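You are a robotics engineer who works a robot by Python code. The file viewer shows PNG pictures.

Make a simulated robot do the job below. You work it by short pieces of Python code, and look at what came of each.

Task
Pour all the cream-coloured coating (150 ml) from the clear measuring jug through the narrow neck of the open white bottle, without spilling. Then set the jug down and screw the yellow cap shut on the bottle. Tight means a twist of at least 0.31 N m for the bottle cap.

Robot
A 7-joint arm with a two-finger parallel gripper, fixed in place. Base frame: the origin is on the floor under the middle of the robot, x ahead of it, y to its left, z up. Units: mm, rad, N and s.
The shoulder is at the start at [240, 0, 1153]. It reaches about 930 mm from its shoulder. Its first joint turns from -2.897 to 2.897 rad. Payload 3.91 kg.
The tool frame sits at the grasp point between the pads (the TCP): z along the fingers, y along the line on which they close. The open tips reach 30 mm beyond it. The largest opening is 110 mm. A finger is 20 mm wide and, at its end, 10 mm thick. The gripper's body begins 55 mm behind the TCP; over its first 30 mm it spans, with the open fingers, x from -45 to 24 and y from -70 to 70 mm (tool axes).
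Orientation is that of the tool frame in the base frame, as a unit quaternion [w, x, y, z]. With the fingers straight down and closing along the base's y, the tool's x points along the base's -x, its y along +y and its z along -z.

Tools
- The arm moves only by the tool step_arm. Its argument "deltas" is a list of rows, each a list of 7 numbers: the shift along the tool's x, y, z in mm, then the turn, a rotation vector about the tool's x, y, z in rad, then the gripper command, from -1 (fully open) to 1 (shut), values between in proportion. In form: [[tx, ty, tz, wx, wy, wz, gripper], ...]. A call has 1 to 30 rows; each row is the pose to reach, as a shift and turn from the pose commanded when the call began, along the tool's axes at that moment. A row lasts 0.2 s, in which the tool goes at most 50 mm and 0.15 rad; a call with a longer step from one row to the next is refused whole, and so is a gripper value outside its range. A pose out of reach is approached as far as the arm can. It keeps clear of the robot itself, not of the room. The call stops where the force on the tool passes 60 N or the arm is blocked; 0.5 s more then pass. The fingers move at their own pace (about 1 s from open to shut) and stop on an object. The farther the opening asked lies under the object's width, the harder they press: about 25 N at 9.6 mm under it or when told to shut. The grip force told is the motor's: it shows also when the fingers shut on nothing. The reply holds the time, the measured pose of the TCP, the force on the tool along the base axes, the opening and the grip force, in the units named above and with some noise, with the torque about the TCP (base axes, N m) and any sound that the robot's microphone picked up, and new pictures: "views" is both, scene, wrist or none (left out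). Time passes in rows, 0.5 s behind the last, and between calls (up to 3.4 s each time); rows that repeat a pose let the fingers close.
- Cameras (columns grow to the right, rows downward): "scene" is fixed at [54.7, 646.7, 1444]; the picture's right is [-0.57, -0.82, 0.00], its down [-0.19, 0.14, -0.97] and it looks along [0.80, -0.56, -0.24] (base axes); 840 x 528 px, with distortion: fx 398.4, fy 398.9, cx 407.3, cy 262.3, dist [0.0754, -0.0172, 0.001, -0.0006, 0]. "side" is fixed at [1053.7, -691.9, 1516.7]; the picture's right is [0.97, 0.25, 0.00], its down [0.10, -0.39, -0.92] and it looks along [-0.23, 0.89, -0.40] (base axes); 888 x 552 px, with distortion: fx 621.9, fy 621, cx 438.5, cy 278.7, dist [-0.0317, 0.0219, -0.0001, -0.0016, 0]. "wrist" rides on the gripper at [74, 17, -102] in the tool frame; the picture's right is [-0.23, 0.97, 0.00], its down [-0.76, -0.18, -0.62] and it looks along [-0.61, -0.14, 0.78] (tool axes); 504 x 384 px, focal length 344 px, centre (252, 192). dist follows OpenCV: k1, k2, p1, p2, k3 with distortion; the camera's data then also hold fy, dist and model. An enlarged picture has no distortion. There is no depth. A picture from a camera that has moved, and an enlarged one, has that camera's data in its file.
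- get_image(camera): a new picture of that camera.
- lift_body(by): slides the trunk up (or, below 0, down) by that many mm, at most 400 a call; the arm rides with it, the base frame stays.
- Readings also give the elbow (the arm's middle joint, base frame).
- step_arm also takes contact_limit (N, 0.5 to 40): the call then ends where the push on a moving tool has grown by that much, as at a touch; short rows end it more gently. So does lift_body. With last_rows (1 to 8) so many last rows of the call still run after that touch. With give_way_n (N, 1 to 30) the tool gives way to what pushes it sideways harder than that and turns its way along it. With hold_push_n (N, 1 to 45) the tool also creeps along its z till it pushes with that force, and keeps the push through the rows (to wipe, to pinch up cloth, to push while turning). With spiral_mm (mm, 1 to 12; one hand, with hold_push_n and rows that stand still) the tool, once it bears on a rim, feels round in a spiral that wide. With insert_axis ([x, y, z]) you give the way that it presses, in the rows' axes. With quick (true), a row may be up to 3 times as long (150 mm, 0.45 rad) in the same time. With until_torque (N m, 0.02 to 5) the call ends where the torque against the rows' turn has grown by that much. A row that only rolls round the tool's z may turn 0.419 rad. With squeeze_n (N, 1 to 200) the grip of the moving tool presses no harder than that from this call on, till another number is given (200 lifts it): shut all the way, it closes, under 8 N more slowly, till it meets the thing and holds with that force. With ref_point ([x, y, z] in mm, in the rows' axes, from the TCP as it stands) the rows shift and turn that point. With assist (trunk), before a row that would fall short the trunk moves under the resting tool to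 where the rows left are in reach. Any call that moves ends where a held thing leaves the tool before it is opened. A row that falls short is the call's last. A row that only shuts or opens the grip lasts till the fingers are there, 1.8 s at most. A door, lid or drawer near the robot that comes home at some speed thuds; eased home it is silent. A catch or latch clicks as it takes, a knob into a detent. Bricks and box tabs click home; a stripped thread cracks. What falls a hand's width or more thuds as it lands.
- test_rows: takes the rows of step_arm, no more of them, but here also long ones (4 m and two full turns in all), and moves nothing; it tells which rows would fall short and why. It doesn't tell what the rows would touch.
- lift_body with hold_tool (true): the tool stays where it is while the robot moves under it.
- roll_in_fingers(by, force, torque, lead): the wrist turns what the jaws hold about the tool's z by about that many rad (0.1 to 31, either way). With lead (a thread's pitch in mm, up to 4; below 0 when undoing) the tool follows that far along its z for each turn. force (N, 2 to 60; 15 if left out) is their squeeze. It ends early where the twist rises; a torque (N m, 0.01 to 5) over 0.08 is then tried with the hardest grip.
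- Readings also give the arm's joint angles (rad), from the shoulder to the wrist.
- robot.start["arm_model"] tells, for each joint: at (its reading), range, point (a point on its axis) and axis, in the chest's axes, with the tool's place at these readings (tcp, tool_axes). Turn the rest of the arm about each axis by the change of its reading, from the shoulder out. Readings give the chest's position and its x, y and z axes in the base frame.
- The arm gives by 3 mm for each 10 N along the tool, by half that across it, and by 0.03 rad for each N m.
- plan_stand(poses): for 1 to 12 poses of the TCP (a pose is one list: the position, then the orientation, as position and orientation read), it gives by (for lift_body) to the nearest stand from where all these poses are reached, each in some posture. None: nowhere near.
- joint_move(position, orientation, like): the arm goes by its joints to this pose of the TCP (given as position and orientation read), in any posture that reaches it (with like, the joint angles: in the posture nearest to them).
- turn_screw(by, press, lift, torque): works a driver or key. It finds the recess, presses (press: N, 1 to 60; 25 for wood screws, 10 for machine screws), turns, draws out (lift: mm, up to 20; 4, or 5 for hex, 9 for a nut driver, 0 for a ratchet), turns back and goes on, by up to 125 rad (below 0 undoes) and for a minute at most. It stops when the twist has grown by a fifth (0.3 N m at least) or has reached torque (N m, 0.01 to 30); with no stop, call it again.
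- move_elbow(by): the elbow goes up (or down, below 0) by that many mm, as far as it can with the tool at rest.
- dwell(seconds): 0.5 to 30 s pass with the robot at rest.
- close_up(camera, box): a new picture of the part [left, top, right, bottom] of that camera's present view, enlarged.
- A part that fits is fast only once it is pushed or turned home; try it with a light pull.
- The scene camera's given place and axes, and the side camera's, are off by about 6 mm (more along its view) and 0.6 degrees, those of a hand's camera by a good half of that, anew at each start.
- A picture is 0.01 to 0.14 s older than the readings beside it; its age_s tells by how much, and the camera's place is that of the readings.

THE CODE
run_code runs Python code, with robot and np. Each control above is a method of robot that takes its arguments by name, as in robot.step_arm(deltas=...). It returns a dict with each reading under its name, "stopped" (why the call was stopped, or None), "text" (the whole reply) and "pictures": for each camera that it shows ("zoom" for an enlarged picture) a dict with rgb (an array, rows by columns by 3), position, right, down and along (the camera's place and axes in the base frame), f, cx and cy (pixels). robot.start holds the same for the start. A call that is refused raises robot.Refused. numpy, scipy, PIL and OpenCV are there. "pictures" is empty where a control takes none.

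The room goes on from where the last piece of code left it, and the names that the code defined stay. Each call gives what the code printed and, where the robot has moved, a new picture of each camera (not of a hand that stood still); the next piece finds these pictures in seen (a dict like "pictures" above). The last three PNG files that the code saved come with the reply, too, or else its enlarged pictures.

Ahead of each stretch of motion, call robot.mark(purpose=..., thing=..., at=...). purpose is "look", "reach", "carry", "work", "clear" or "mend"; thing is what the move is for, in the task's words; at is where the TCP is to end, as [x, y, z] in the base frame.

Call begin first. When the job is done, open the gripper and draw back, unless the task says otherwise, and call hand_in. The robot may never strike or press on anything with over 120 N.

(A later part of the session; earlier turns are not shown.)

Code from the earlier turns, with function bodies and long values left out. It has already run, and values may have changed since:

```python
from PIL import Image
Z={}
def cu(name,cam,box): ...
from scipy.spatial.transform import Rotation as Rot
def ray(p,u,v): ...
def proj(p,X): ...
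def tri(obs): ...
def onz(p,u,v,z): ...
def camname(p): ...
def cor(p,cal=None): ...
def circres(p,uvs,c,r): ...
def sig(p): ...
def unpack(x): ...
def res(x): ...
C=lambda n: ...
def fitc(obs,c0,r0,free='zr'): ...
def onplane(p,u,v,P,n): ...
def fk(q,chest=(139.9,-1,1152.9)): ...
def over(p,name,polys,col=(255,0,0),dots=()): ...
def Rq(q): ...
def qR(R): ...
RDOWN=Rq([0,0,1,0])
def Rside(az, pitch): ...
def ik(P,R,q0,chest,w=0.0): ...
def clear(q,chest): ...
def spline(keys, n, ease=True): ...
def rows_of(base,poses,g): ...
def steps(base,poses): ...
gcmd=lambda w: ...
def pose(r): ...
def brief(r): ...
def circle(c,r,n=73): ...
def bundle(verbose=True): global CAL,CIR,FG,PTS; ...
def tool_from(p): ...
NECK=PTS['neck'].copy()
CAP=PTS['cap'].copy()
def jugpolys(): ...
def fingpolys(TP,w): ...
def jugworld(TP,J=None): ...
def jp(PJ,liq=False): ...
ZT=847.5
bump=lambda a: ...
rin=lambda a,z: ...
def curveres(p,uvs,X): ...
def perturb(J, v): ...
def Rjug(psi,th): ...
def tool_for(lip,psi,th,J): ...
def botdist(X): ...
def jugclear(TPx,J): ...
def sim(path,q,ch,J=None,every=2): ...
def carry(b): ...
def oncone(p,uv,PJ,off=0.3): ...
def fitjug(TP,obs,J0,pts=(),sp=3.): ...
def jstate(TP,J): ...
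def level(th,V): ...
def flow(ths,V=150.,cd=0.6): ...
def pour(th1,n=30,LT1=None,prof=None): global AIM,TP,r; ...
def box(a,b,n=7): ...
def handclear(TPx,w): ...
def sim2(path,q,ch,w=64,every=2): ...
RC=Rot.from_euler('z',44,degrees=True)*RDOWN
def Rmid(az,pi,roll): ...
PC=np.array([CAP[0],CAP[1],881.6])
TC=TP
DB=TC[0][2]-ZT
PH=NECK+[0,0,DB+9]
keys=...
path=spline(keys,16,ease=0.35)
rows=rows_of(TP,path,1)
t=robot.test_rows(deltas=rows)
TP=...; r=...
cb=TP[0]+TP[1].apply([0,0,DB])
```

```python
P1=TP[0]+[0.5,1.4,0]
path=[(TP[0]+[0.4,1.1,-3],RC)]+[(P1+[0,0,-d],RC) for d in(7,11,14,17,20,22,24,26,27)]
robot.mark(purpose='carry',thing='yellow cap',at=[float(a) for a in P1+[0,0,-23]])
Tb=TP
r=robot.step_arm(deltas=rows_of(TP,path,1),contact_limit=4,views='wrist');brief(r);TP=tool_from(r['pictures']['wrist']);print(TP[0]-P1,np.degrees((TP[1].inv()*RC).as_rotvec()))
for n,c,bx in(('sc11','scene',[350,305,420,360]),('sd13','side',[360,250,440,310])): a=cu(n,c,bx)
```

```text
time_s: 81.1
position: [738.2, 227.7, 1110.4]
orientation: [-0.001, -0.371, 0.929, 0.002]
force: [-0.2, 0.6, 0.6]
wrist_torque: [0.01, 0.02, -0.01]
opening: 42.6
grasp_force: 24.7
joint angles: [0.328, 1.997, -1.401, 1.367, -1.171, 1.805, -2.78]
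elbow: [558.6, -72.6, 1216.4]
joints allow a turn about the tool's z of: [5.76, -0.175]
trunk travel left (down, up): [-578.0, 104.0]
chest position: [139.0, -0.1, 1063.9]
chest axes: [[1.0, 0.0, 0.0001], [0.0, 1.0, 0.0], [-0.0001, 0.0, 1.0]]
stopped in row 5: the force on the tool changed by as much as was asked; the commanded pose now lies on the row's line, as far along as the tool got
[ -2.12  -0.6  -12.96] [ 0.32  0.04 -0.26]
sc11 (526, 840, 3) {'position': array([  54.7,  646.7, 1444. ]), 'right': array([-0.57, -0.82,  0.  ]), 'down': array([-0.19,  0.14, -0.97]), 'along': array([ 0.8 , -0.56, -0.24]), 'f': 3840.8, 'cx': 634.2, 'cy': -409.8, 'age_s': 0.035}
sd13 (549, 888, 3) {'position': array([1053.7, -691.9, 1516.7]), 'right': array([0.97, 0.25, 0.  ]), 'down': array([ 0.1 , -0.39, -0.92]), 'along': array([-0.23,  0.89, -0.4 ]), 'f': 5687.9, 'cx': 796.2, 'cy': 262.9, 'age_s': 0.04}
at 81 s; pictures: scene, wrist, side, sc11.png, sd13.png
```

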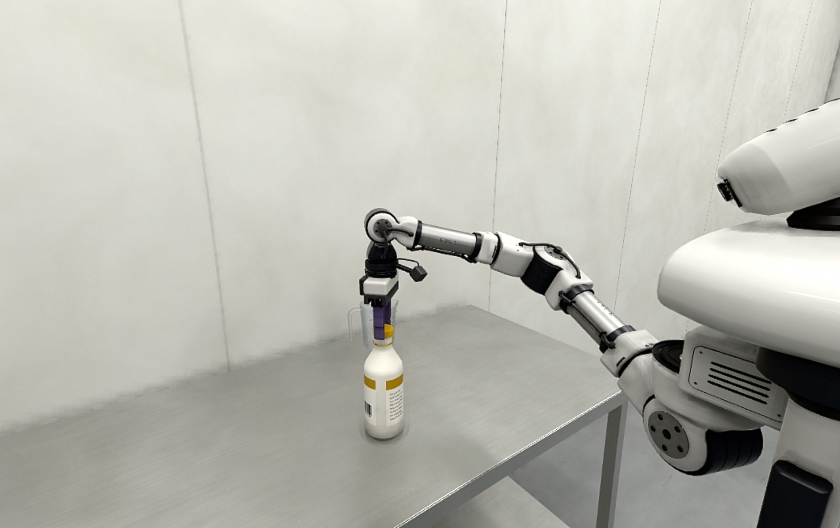

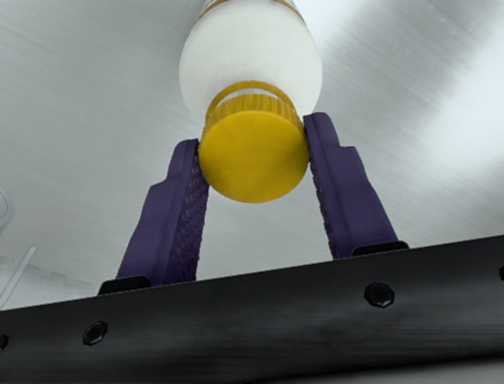

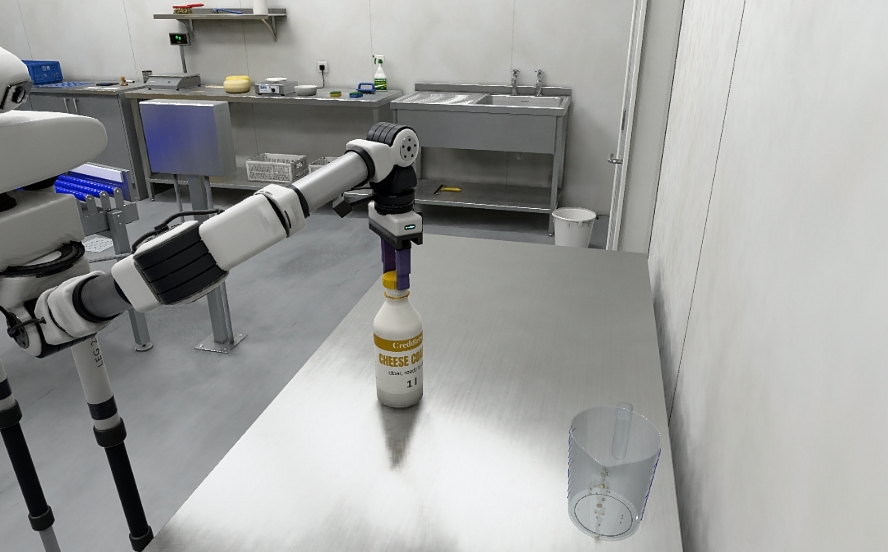

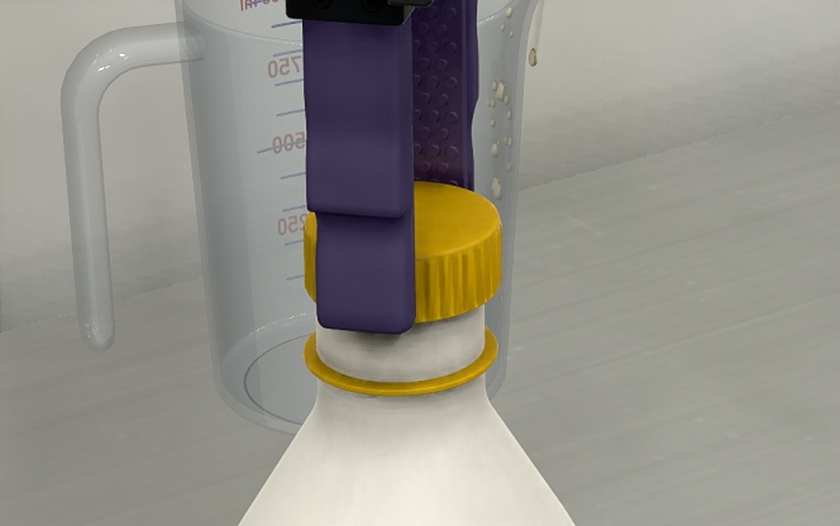

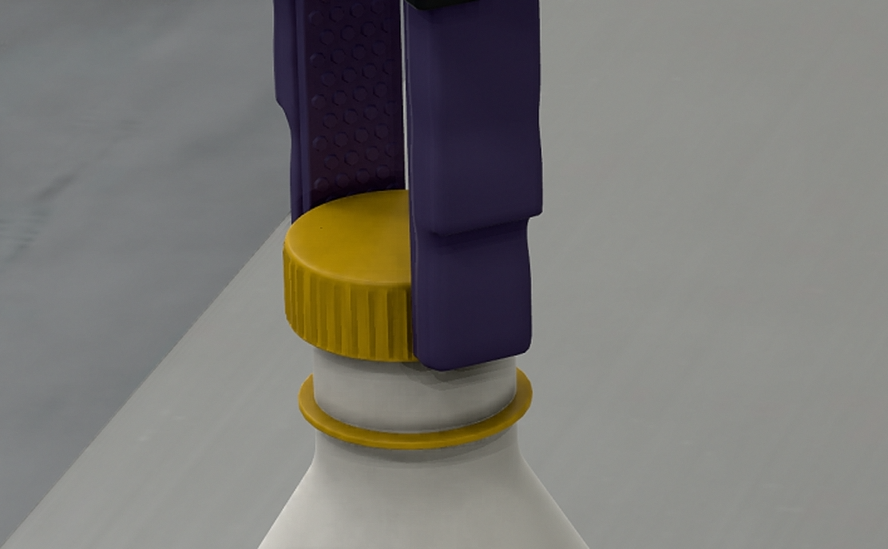

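```python
P1=TP[0]+[1.7,0,0]
path=[(P1+[0,0,0.6],RC),(P1+[0,0,0.3],RC)]+[(P1+[0,0,-d],RC) for d in(2,4,6,8,10,12,14)]
robot.mark(purpose='mend',thing='yellow cap',at=[float(a) for a in P1+[0,0,-11]])
r=robot.step_arm(deltas=rows_of(TP,path,1),contact_limit=5,views='wrist');brief(r);TP=tool_from(r['pictures']['wrist']);print(TP[0],TP[0]-P1,np.degrees((TP[1].inv()*RC).as_rotvec()))
for n,c,bx in(('sc11','scene',[350,305,420,360]),('sd13','side',[360,250,440,310])): a=cu(n,c,bx)
```

```text
time_s: 83.5
position: [741.4, 226.8, 1100.2]
orientation: [0.002, -0.374, 0.928, 0.0]
force: [-0.7, 0.3, 0.6]
wrist_torque: [0.03, 0.05, 0.02]
opening: 42.6
grasp_force: 25.1
joint angles: [0.332, 1.984, -1.41, 1.381, -1.187, 1.792, -2.784]
elbow: [559.5, -72.6, 1214.4]
joints allow a turn about the tool's z of: [5.76, -0.175]
trunk travel left (down, up): [-578.0, 104.0]
chest position: [139.0, -0.1, 1063.9]
chest axes: [[1.0, 0.0, 0.0002], [0.0, 1.0, 0.0], [-0.0002, 0.0, 1.0]]
stopped in row 9: the force on the tool changed by as much as was asked; the commanded pose now lies on the row's line, as far along as the tool got
[ 740.21  226.31 1100.74] [ 0.17 -0.64 -9.01] [-0.08  0.09  0.18]
sc11 (526, 840, 3) {'position': array([  54.7,  646.7, 1444. ]), 'right': array([-0.57, -0.82,  0.  ]), 'down': array([-0.19,  0.14, -0.97]), 'along': array([ 0.8 , -0.56, -0.24]), 'f': 3840.8, 'cx': 634.2, 'cy': -409.8, 'age_s': 0.051}
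sd13 (549, 888, 3) {'position': array([1053.7, -691.9, 1516.7]), 'right': array([0.97, 0.25, 0.  ]), 'down': array([ 0.1 , -0.39, -0.92]), 'along': array([-0.23,  0.89, -0.4 ]), 'f': 5687.9, 'cx': 796.2, 'cy': 262.9, 'age_s': 0.023}
at 84 s; pictures: scene, wrist, side, sc11.png, sd13.png
```

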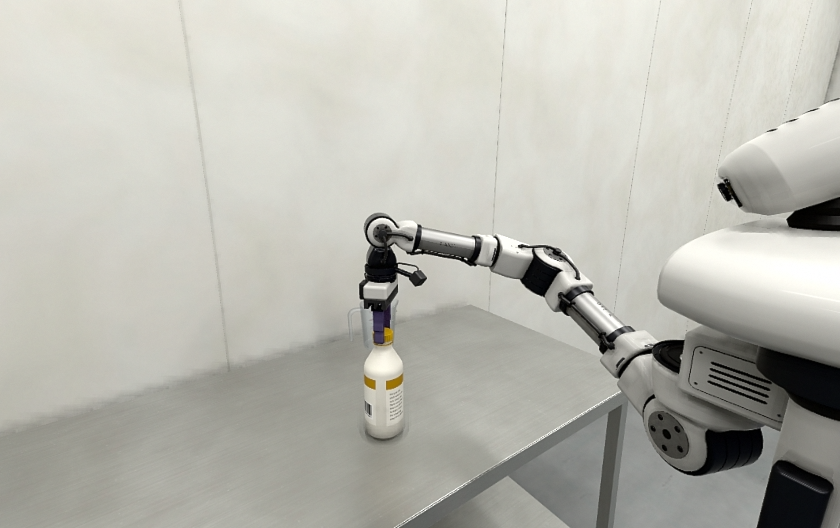

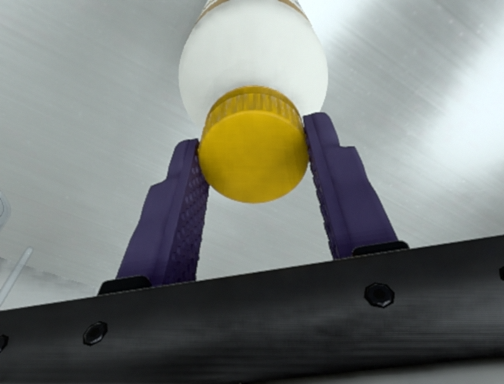

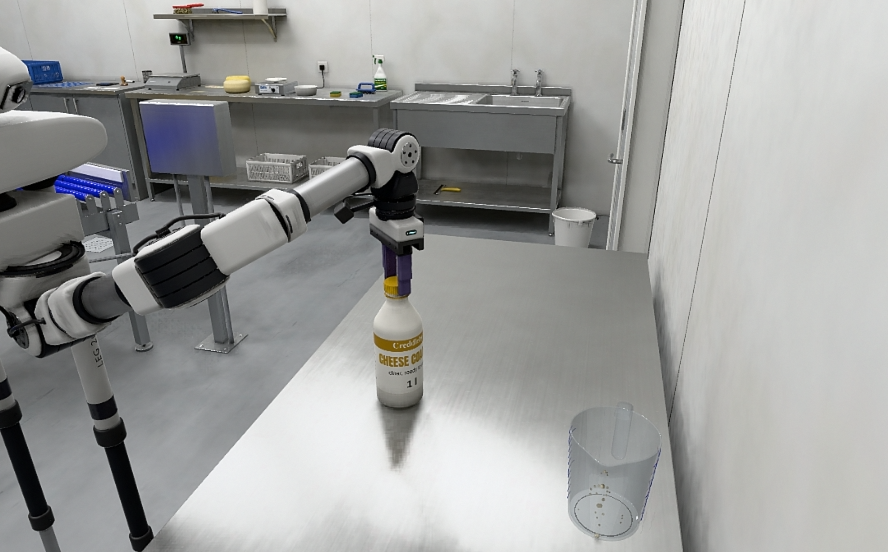

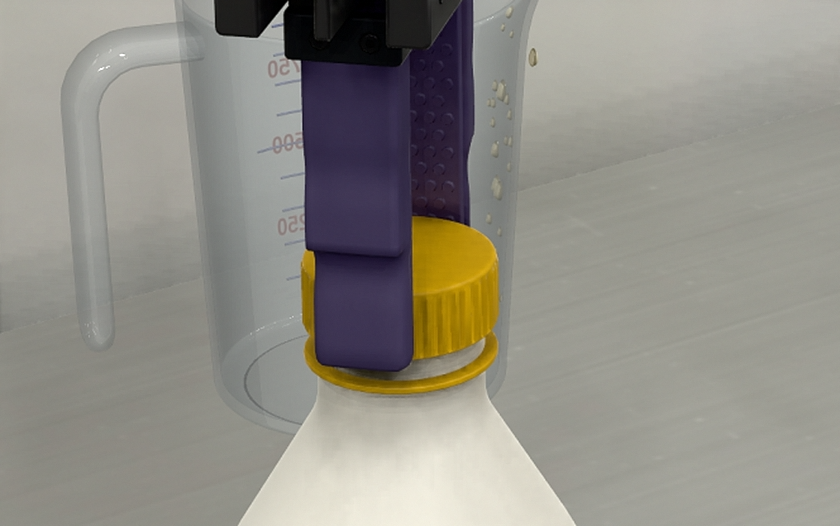

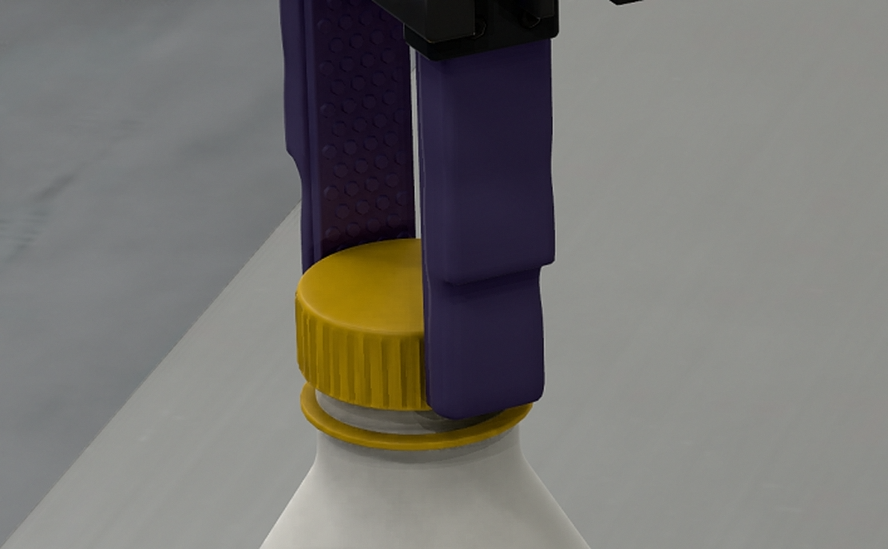

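```python
cu('lab0','side',[350,290,450,410])
TS=TP
ang=np.cumsum([.08,.18]+[.28]*12+[.2,.1]);print(ang[-1])
robot.mark(purpose='work',thing='yellow cap',at=[float(a) for a in TP[0]+[0,0,-3]])
rows=[[0,0,0,0,0,float(a),1] for a in ang]
try: r=robot.step_arm(deltas=rows,hold_push_n=15,until_torque=0.25,ref_point=[0.7,0,0],views='wrist')
except robot.Refused as e:
    print('refused',e);r=robot.step_arm(deltas=rows,hold_push_n=15,until_torque=0.25,views='wrist')
brief(r);TP=tool_from(r['pictures']['wrist']);print(TP[0]-TS[0],(TS[1].inv()*TP[1]).as_rotvec())
for n,c,bx in(('sc11','scene',[350,305,420,360]),('sd13','side',[360,250,440,310]),('lab1','side',[350,290,450,410])): a=cu(n,c,bx)
```

```text
lab0 (549, 888, 3) {'position': array([1053.7, -691.9, 1516.7]), 'right': array([0.97, 0.25, 0.  ]), 'down': array([ 0.1 , -0.39, -0.92]), 'along': array([-0.23,  0.89, -0.4 ]), 'f': 2838.1, 'cx': 619.7, 'cy': -51.6, 'age_s': 0.023}
3.9200000000000013
time_s: 87.2
position: [737.7, 226.3, 1097.6]
orientation: [-0.001, 1.0, -0.004, 0.001]
force: [-1.9, -0.2, 13.4]
wrist_torque: [0.06, 0.22, 0.06]
opening: 42.6
grasp_force: 25.2
joint angles: [0.346, 2.183, -1.651, 1.395, -0.953, 1.606, 1.044]
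elbow: [530.2, -65.8, 1269.9]
joints allow a turn about the tool's z of: [1.92, -4.189]
trunk travel left (down, up): [-578.0, 104.0]
chest position: [139.3, 0.3, 1064.6]
chest axes: [[1.0, 0.0, 0.0013], [0.0, 1.0, 0.0004], [-0.0013, -0.0004, 1.0]]
[-2.52 -1.08 -3.6 ] [ 0.    0.   -2.36]
sc11 (526, 840, 3) {'position': array([  54.7,  646.7, 1444. ]), 'right': array([-0.57, -0.82,  0.  ]), 'down': array([-0.19,  0.14, -0.97]), 'along': array([ 0.8 , -0.56, -0.24]), 'f': 3840.8, 'cx': 634.2, 'cy': -409.8, 'age_s': 0.049}
sd13 (549, 888, 3) {'position': array([1053.7, -691.9, 1516.7]), 'right': array([0.97, 0.25, 0.  ]), 'down': array([ 0.1 , -0.39, -0.92]), 'along': array([-0.23,  0.89, -0.4 ]), 'f': 5687.9, 'cx': 796.2, 'cy': 262.9, 'age_s': 0.021}
lab1 (549, 888, 3) {'position': array([1053.7, -691.9, 1516.7]), 'right': array([0.97, 0.25, 0.  ]), 'down': array([ 0.1 , -0.39, -0.92]), 'along': array([-0.23,  0.89, -0.4 ]), 'f': 2838.1, 'cx': 619.7, 'cy': -51.6, 'age_s': 0.021}
at 87 s; pictures: scene, wrist, side, sc11.png, sd13.png, lab1.png
```

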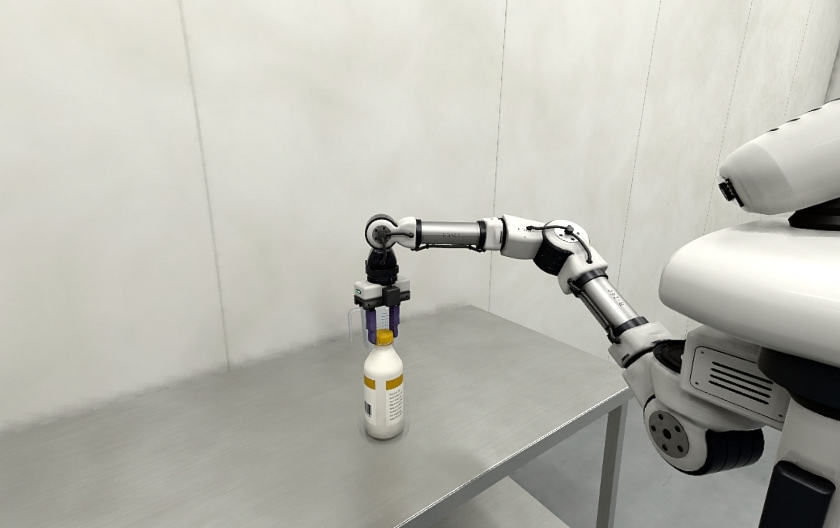

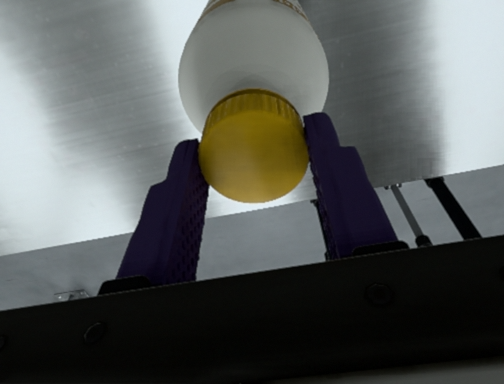

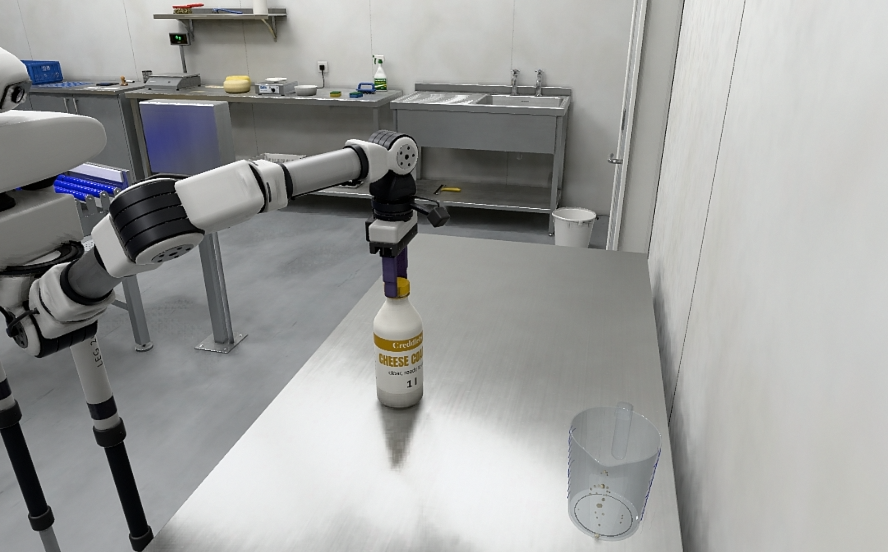

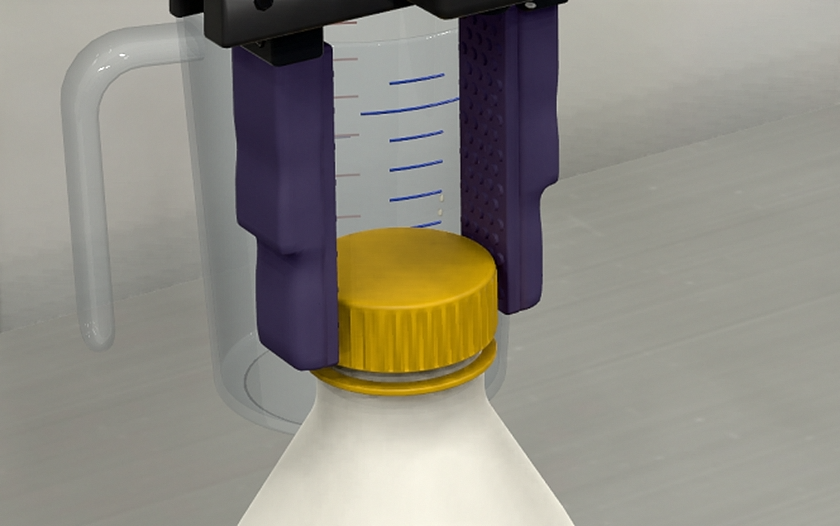

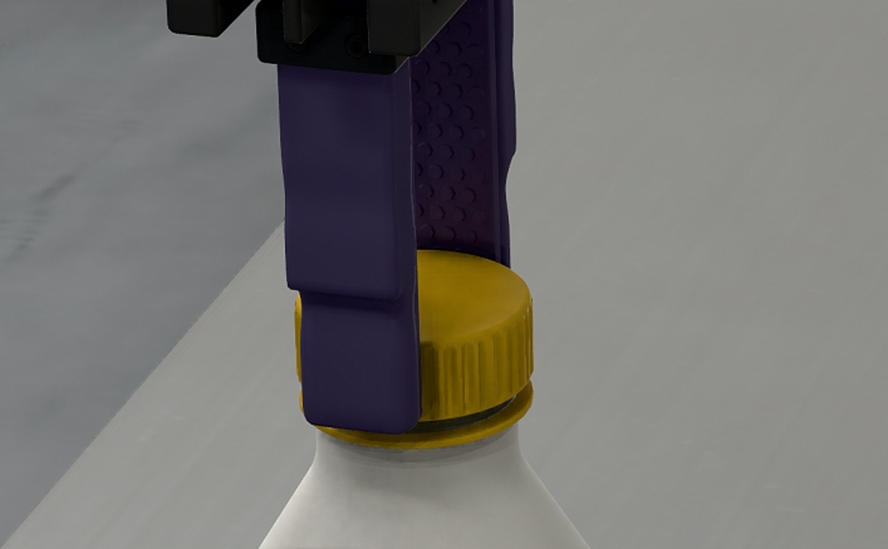

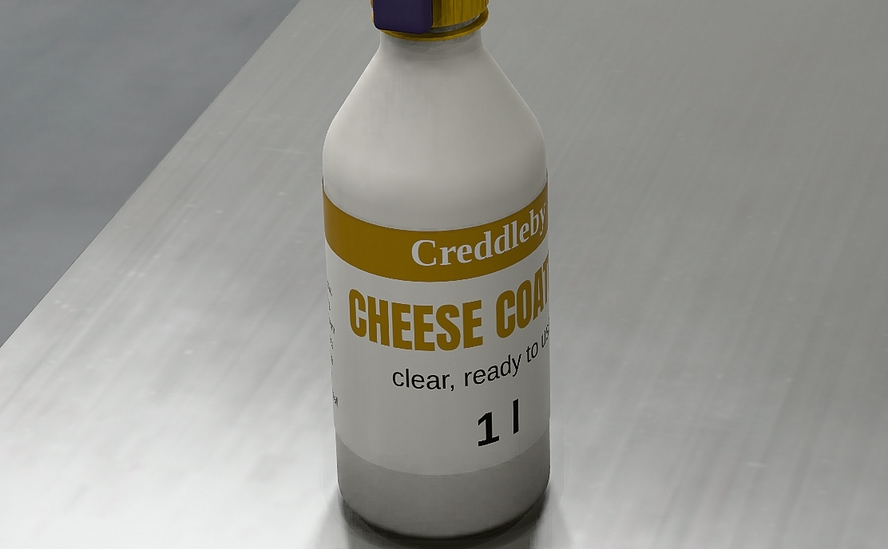

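```python
TS2=TP
ang=np.cumsum([.02,.05]+[.08]*22);print(ang[-1])
robot.mark(purpose='work',thing='yellow cap',at=[float(a) for a in TP[0]+[0,0,-1]])
rows=[[0,0,0,0,0,float(a),1] for a in ang]
r=robot.step_arm(deltas=rows,hold_push_n=24,until_torque=0.34,ref_point=[0.4,0,0],views='wrist')
brief(r);TP=tool_from(r['pictures']['wrist']);print(TP[0]-TS2[0],(TS2[1].inv()*TP[1]).as_rotvec())
for n,c,bx in(('sc11','scene',[350,305,420,360]),('sd13','side',[360,250,440,310]),('lab2','side',[350,290,450,410])): a=cu(n,c,bx)
```

```text
1.8300000000000005
time_s: 95.8
position: [738.4, 227.0, 1096.0]
orientation: [0.004, -0.611, 0.792, -0.002]
force: [2.0, -1.5, 25.3]
wrist_torque: [0.03, 0.06, 0.25]
opening: 42.3
grasp_force: 24.2
joint angles: [0.344, 2.189, -1.663, 1.396, -0.953, 1.593, 2.859]
elbow: [530.7, -66.4, 1271.1]
joints allow a turn about the tool's z of: [0.0, -5.934]
trunk travel left (down, up): [-578.0, 104.0]
chest position: [138.9, 0.2, 1064.7]
chest axes: [[1.0, 0.0, 0.0018], [0.0, 1.0, 0.0005], [-0.0018, -0.0005, 1.0]]
[ 1.1   1.1  -0.12] [0.   0.   1.82]
sc11 (526, 840, 3) {'position': array([  54.7,  646.7, 1444. ]), 'right': array([-0.57, -0.82,  0.  ]), 'down': array([-0.19,  0.14, -0.97]), 'along': array([ 0.8 , -0.56, -0.24]), 'f': 3840.8, 'cx': 634.2, 'cy': -409.8, 'age_s': 0.046}
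sd13 (549, 888, 3) {'position': array([1053.7, -691.9, 1516.7]), 'right': array([0.97, 0.25, 0.  ]), 'down': array([ 0.1 , -0.39, -0.92]), 'along': array([-0.23,  0.89, -0.4 ]), 'f': 5687.9, 'cx': 796.2, 'cy': 262.9, 'age_s': 0.051}
lab2 (549, 888, 3) {'position': array([1053.7, -691.9, 1516.7]), 'right': array([0.97, 0.25, 0.  ]), 'down': array([ 0.1 , -0.39, -0.92]), 'along': array([-0.23,  0.89, -0.4 ]), 'f': 2838.1, 'cx': 619.7, 'cy': -51.6, 'age_s': 0.051}
at 96 s; pictures: scene, wrist, side, sc11.png, sd13.png, lab2.png
```

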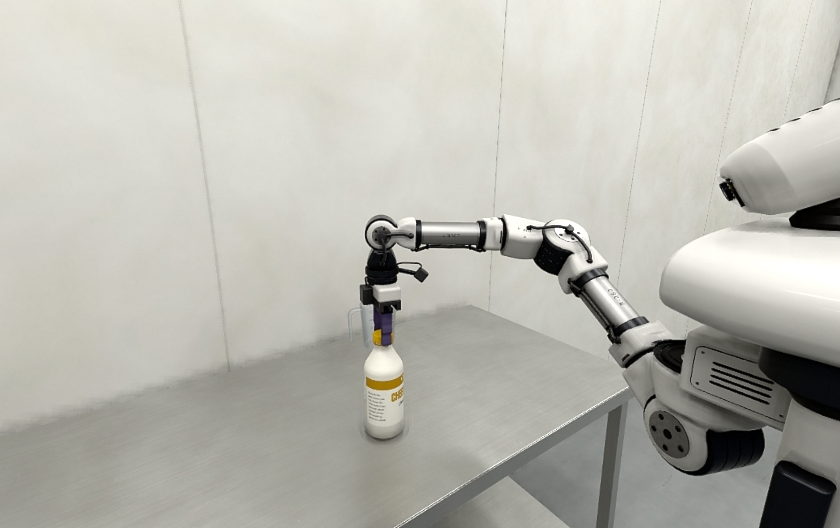

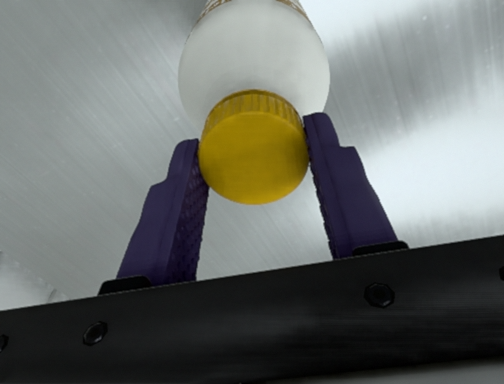

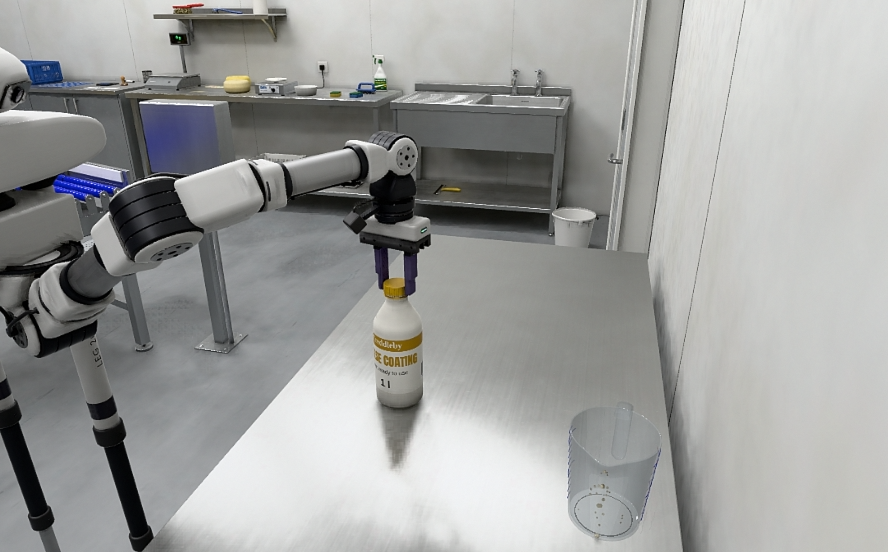

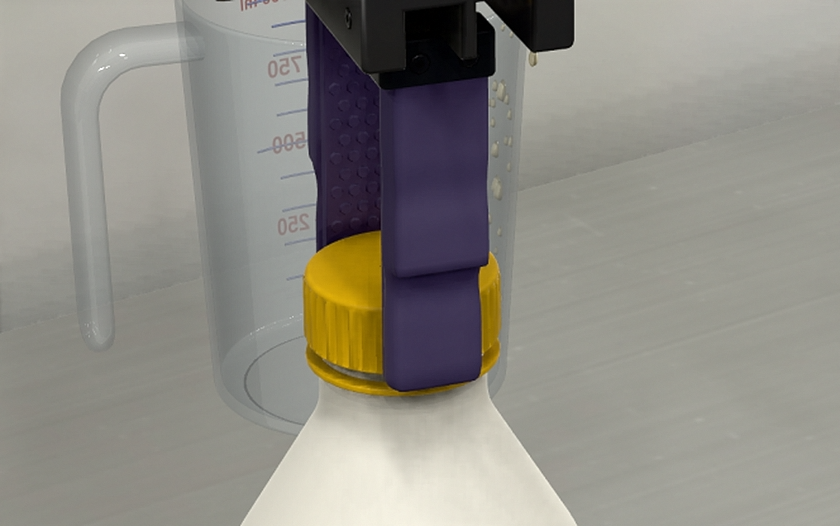

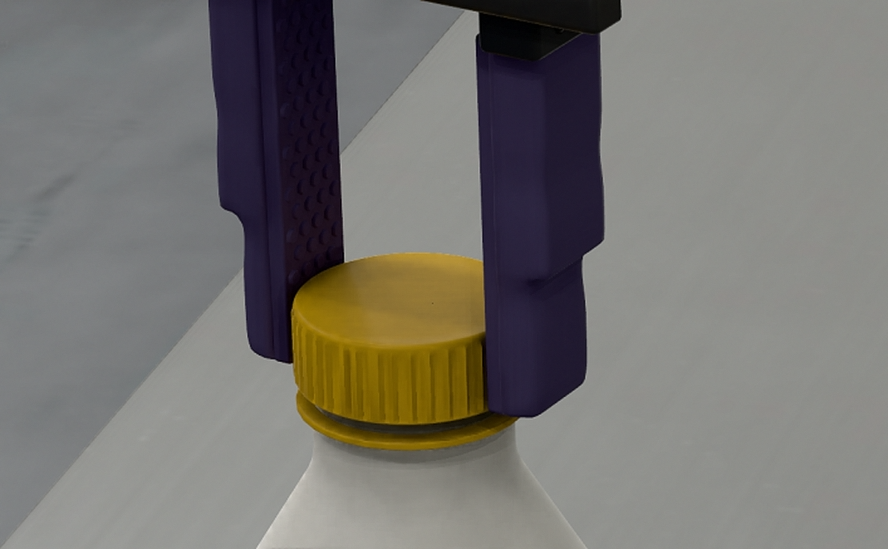

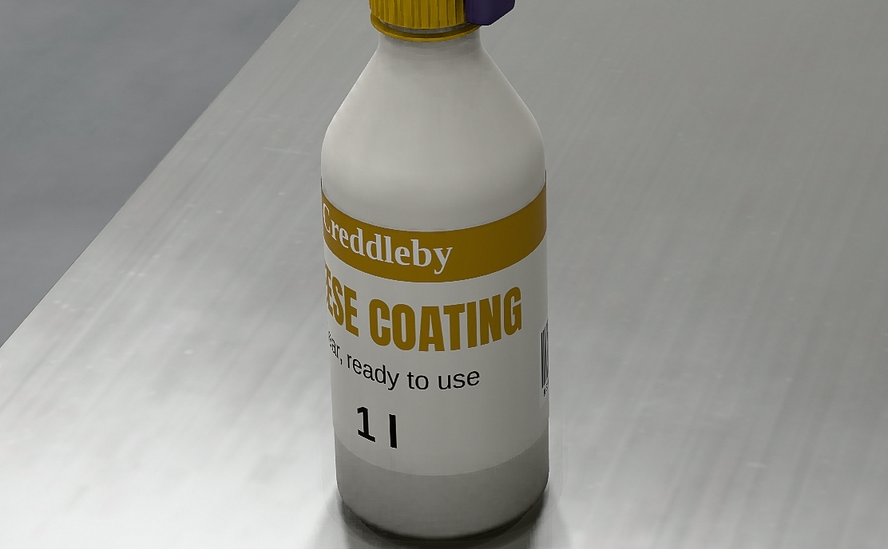

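```python
cu('w12','wrist',[150,25,360,215])
TS3=TP
ang=np.r_[-.005,-.01,-.01,-.01,-.01-np.cumsum([.08,.18,.25,.25,.25,.2,.09])];print(ang[-1])
robot.mark(purpose='mend',thing='white bottle',at=[float(a) for a in TP[0]])
rows=[[0,0,0,0,0,float(a),1] for a in ang]
r=robot.step_arm(deltas=rows,hold_push_n=1.5,ref_point=[0.4,0,0],views='wrist')
brief(r);TP=tool_from(r['pictures']['wrist']);print(TP[0]-TS3[0],(TS3[1].inv()*TP[1]).as_rotvec())
for n,c,bx in(('w13','wrist',[150,25,360,215]),('sd14','side',[360,250,440,310]),('lab3','side',[350,290,450,410])): a=cu(n,c,bx)
Image.fromarray(np.hstack([Z[k]['rgb'] for k in('w11','w12','w13')])).save('wcmp.png')
```

```text
w12 (384, 504, 3) {'position': array([ 702.4,  159.1, 1198.7]), 'right': array([-0.88,  0.47, -0.01]), 'down': array([0.36, 0.69, 0.63]), 'along': array([ 0.3 ,  0.55, -0.78]), 'f': 695.9, 'cx': 245.9, 'cy': 337.5, 'age_s': 0.021}
-1.31
time_s: 98.5
position: [740.1, 226.9, 1096.8]
orientation: [-0.001, 0.965, -0.263, 0.001]
force: [1.4, 0.5, -1.2]
wrist_torque: [0.03, -0.03, -0.03]
opening: 42.3
grasp_force: 24.8
joint angles: [0.347, 2.047, -1.487, 1.396, -1.112, 1.721, 1.637]
elbow: [552.4, -73.1, 1229.6]
joints allow a turn about the tool's z of: [1.396, -4.712]
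trunk travel left (down, up): [-578.0, 104.0]
chest position: [140.3, 0.0, 1062.7]
chest axes: [[1.0, 0.0, -0.0001], [0.0, 1.0, 0.0], [0.0001, 0.0, 1.0]]
[ 0.71  0.65 -1.62] [-0.01 -0.01 -1.3 ]
w13 (384, 504, 3) {'position': array([ 794.4,  174.2, 1197.3]), 'right': array([-0.69, -0.72, -0.  ]), 'down': array([-0.57,  0.54,  0.62]), 'along': array([-0.45,  0.43, -0.78]), 'f': 695.9, 'cx': 245.9, 'cy': 337.5, 'age_s': 0.02}
sd14 (549, 888, 3) {'position': array([1053.7, -691.9, 1516.7]), 'right': array([0.97, 0.25, 0.  ]), 'down': array([ 0.1 , -0.39, -0.92]), 'along': array([-0.23,  0.89, -0.4 ]), 'f': 5687.9, 'cx': 796.2, 'cy': 262.9, 'age_s': 0.049}
lab3 (549, 888, 3) {'position': array([1053.7, -691.9, 1516.7]), 'right': array([0.97, 0.25, 0.  ]), 'down': array([ 0.1 , -0.39, -0.92]), 'along': array([-0.23,  0.89, -0.4 ]), 'f': 2838.1, 'cx': 619.7, 'cy': -51.6, 'age_s': 0.049}
at 98 s; pictures: scene, wrist, side, sd14.png, lab3.png, wcmp.png
```

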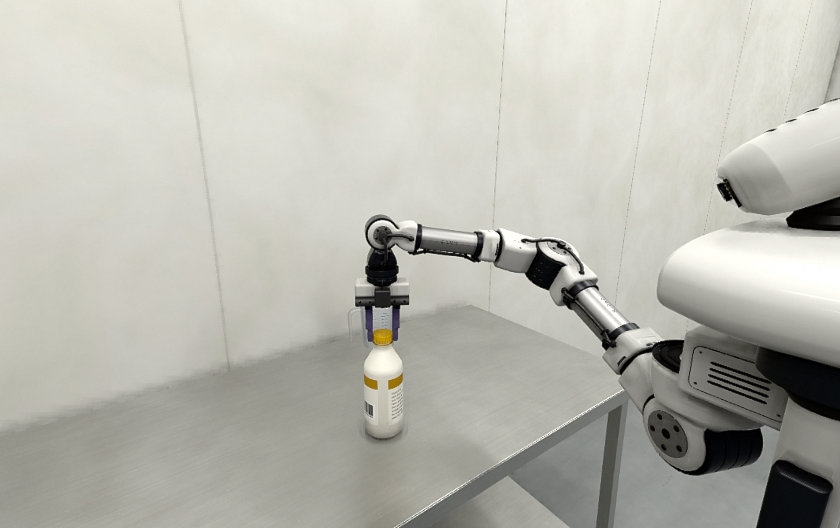

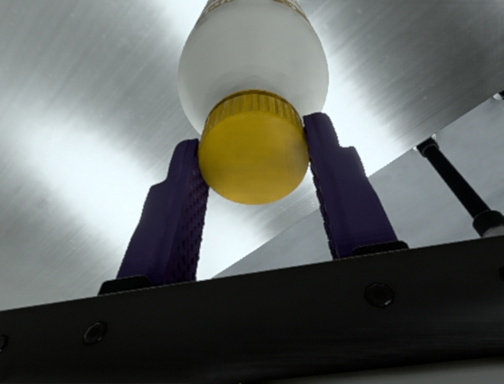

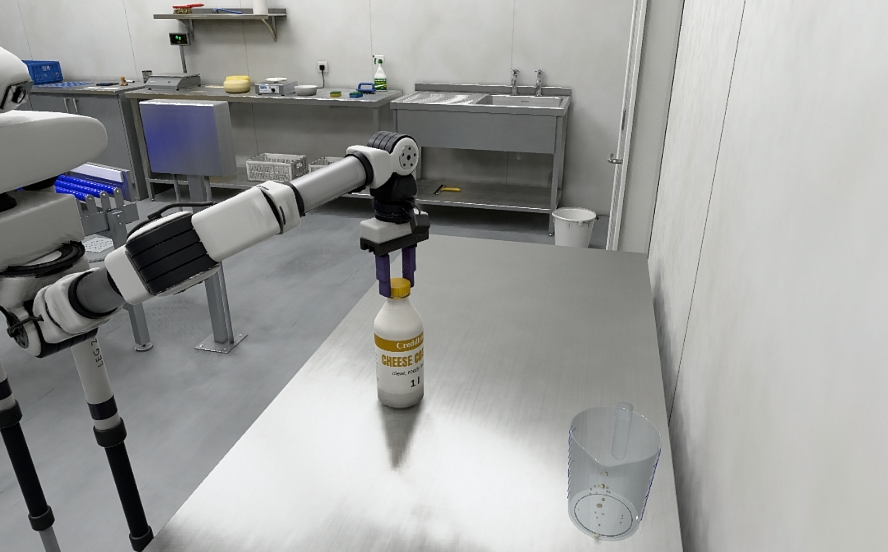

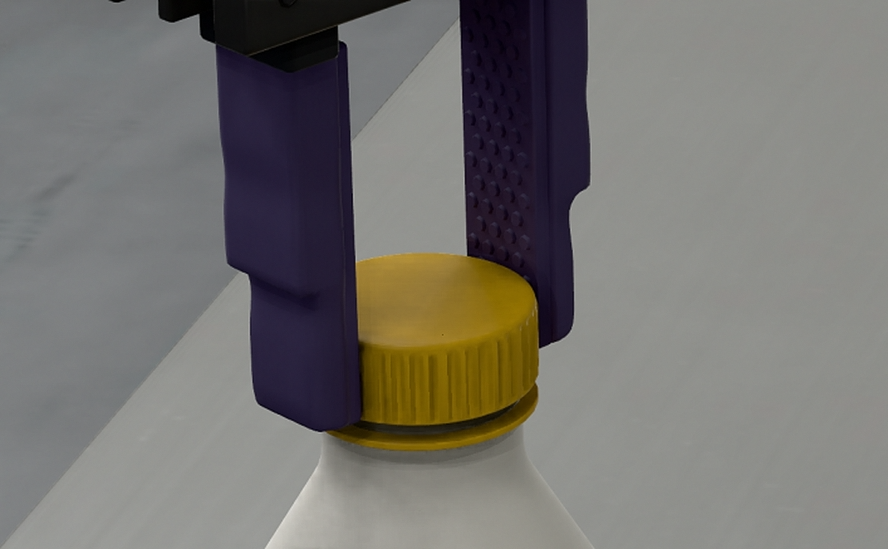

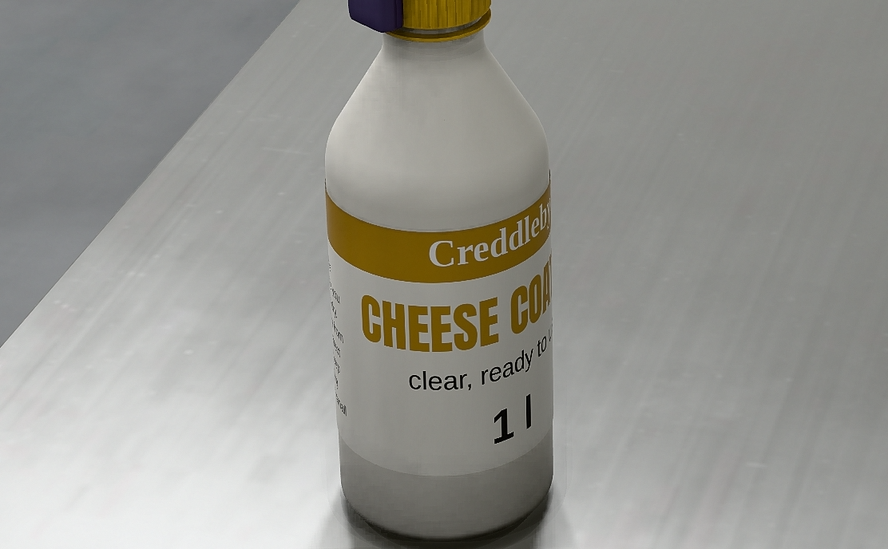

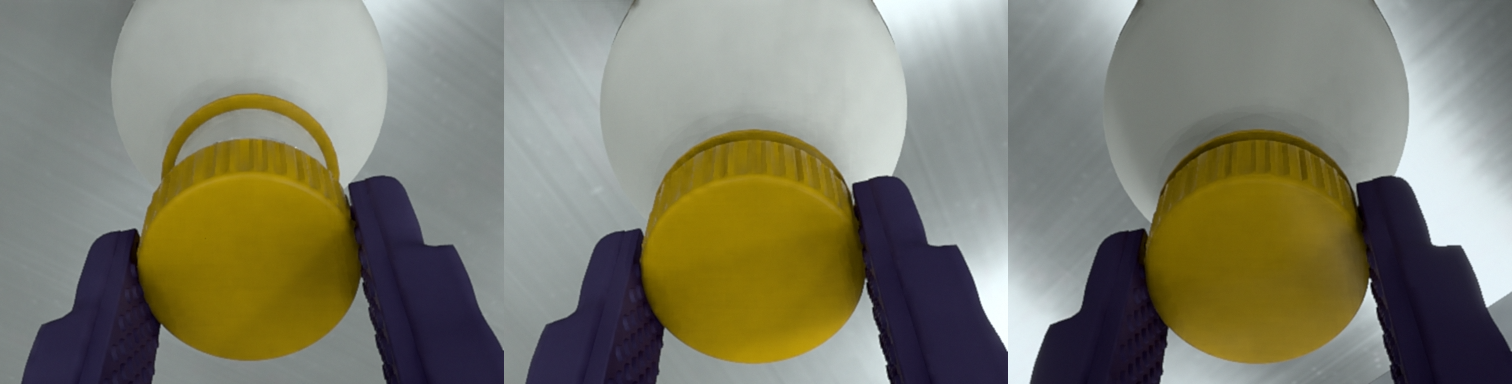

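```python
TS4=TP
ang=np.r_[0,0,0,0,np.cumsum([.02]+[.035]*16)];print(ang[-1])
robot.mark(purpose='work',thing='yellow cap',at=[float(a) for a in TP[0]])
rows=[[0,0,0,0,0,float(a),1] for a in ang]
r=robot.step_arm(deltas=rows,hold_push_n=40,until_torque=0.40,ref_point=[0.4,0,0],views='wrist')
brief(r);TP=tool_from(r['pictures']['wrist']);print(TP[0]-TS4[0],(TS4[1].inv()*TP[1]).as_rotvec())
for n,c,bx in(('w14','wrist',[150,25,360,215]),('sd15','side',[360,250,440,310]),('lab4','side',[350,290,450,410])): a=cu(n,c,bx)
```

```text
0.5800000000000003
time_s: 102.5
position: [739.5, 226.8, 1087.3]
orientation: [0.0, 0.936, -0.351, 0.008]
force: [-1.5, -1.1, 2.5]
wrist_torque: [-0.04, 0.09, 0.0]
opening: 42.5
grasp_force: 24.8
joint angles: [0.349, 2.061, -1.522, 1.415, -1.107, 1.686, 1.824]
elbow: [549.5, -73.6, 1230.8]
joints allow a turn about the tool's z of: [1.222, -4.887]
trunk travel left (down, up): [-578.0, 104.0]
chest position: [140.8, -0.2, 1062.8]
chest axes: [[1.0, 0.0, 0.0009], [0.0, 1.0, 0.0004], [-0.0009, -0.0004, 1.0]]
stopped in row 12: the torque grew by the amount asked; the commanded pose is now the measured one
[-0.45 -0.77 -8.76] [0.   0.01 0.19]
w14 (384, 504, 3) {'position': array([ 782. ,  164.9, 1189.5]), 'right': array([-0.81, -0.58, -0.01]), 'down': array([-0.46,  0.64,  0.61]), 'along': array([-0.35,  0.5 , -0.79]), 'f': 695.9, 'cx': 245.9, 'cy': 337.5, 'age_s': 0.025}
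sd15 (549, 888, 3) {'position': array([1053.7, -691.9, 1516.7]), 'right': array([0.97, 0.25, 0.  ]), 'down': array([ 0.1 , -0.39, -0.92]), 'along': array([-0.23,  0.89, -0.4 ]), 'f': 5687.9, 'cx': 796.2, 'cy': 262.9, 'age_s': 0.021}
lab4 (549, 888, 3) {'position': array([1053.7, -691.9, 1516.7]), 'right': array([0.97, 0.25, 0.  ]), 'down': array([ 0.1 , -0.39, -0.92]), 'along': array([-0.23,  0.89, -0.4 ]), 'f': 2838.1, 'cx': 619.7, 'cy': -51.6, 'age_s': 0.021}
at 102 s; pictures: scene, wrist, side, w14.png, sd15.png, lab4.png
```

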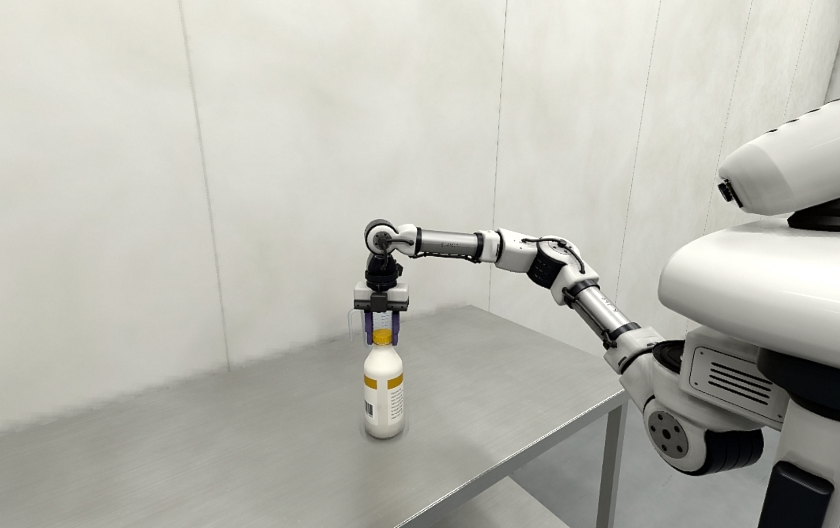

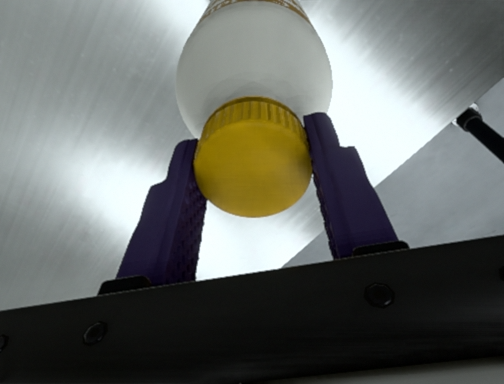

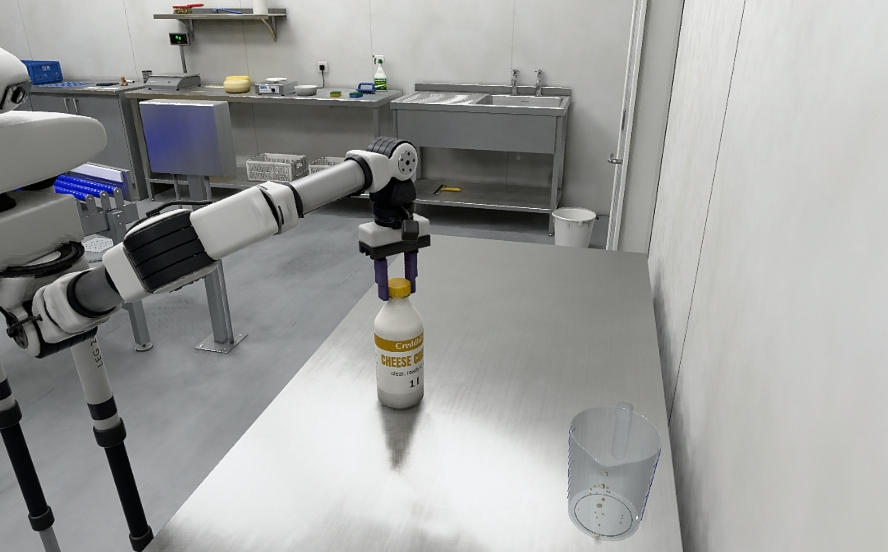

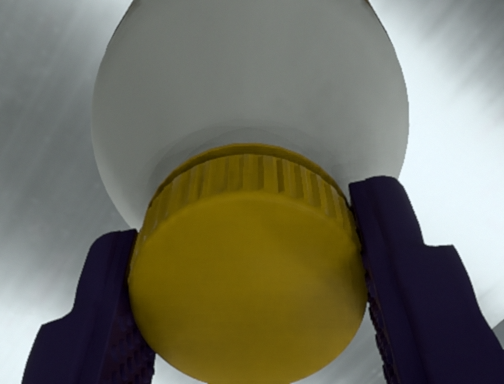

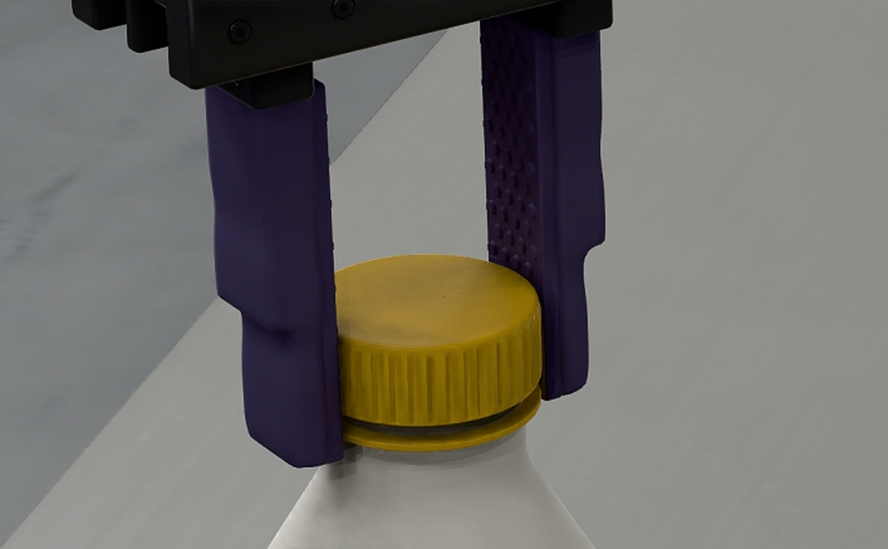

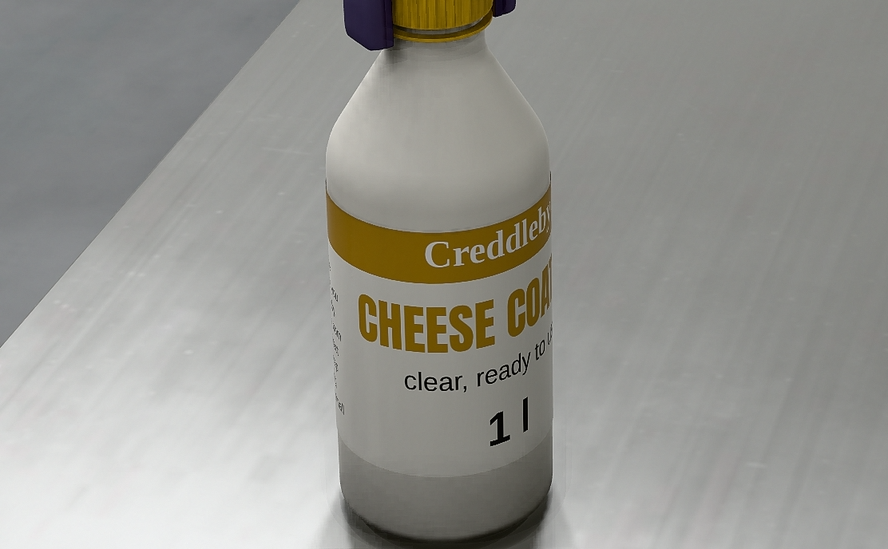

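```python
print(np.degrees(np.arccos(-TP[1].apply([0,0,1])[2])),TP[0]+TP[1].apply([0,0,15]))
ct,e=fitc([('sd15',[(437,254),(380,259),(500,266),(541,303),(430,347),(500,335),(370,341)])],[740,226,1078.8],22.3,'xz');print(ct,e)
ex=TP[1].apply([1,0,0]);azx=np.degrees(np.arctan2(ex[1],ex[0]));RT=Rot.from_euler('z',azx-180,degrees=True)*RDOWN
ctr=TP[0]+TP[1].apply([0.4,0,15]);PTOP=np.array([ctr[0],ctr[1],1078.8+30.9])
robot.mark(purpose='mend',thing='yellow cap',at=[float(a) for a in PTOP])
path=[TP,TP,TP,(TP[0]+[0,0,6],RT),(PTOP+[0,0,-4],RT),(PTOP+[0,0,4],RT),(PTOP+[0,0,5],RT),(PTOP+[0,0,5],RT),(PTOP+[0,0,4.5],RT),(PTOP+[0,0,3.5],RT)]
gs=[gcmd(a) for a in(54,54,54,54,54,54,54,18,18,18)]
r=robot.step_arm(deltas=rows_of(TP,path[2:],gs[2:]),views='wrist');brief(r);TP=tool_from(r['pictures']['wrist']);print(TP[0]-PTOP,np.degrees((TP[1].inv()*RT).as_rotvec()))
for n,c,bx in(('sc16','scene',[350,305,420,360]),('sd16','side',[360,250,440,310]),('w16','wrist',[150,25,360,215])): a=cu(n,c,bx)
```

```text
0.8124781105558622 [ 739.26  226.13 1071.64]
[ 741.18 1080.19] [ 2.2   3.19  3.86 -0.37  2.64  0.99  5.37]
time_s: 105.4
position: [741.1, 225.4, 1113.7]
orientation: [0.0, 0.936, -0.351, 0.0]
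force: [0.2, -0.6, 0.1]
wrist_torque: [-0.04, -0.04, -0.04]
opening: 18.5
grasp_force: 0.1
joint angles: [0.326, 2.047, -1.457, 1.347, -1.122, 1.773, 1.812]
elbow: [551.9, -68.5, 1229.6]
joints allow a turn about the tool's z of: [1.222, -4.887]
trunk travel left (down, up): [-578.0, 104.0]
chest position: [140.3, 0.4, 1062.7]
chest axes: [[1.0, 0.0, 0.0], [0.0, 1.0, 0.0], [0.0, 0.0, 1.0]]
[2.02 2.35 2.79] [ 0.1  -0.06  0.06]
sc16 (526, 840, 3) {'position': array([  54.7,  646.7, 1444. ]), 'right': array([-0.57, -0.82,  0.  ]), 'down': array([-0.19,  0.14, -0.97]), 'along': array([ 0.8 , -0.56, -0.24]), 'f': 3840.8, 'cx': 634.2, 'cy': -409.8, 'age_s': 0.031}
sd16 (549, 888, 3) {'position': array([1053.7, -691.9, 1516.7]), 'right': array([0.97, 0.25, 0.  ]), 'down': array([ 0.1 , -0.39, -0.92]), 'along': array([-0.23,  0.89, -0.4 ]), 'f': 5687.9, 'cx': 796.2, 'cy': 262.9, 'age_s': 0.036}
w16 (384, 504, 3) {'position': array([ 786. ,  166.7, 1214.6]), 'right': array([-0.81, -0.58,  0.  ]), 'down': array([-0.46,  0.64,  0.62]), 'along': array([-0.36,  0.5 , -0.78]), 'f': 695.9, 'cx': 245.9, 'cy': 337.5, 'age_s': 0.041}
at 105 s; pictures: scene, wrist, side, sc16.png, sd16.png, w16.png
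```

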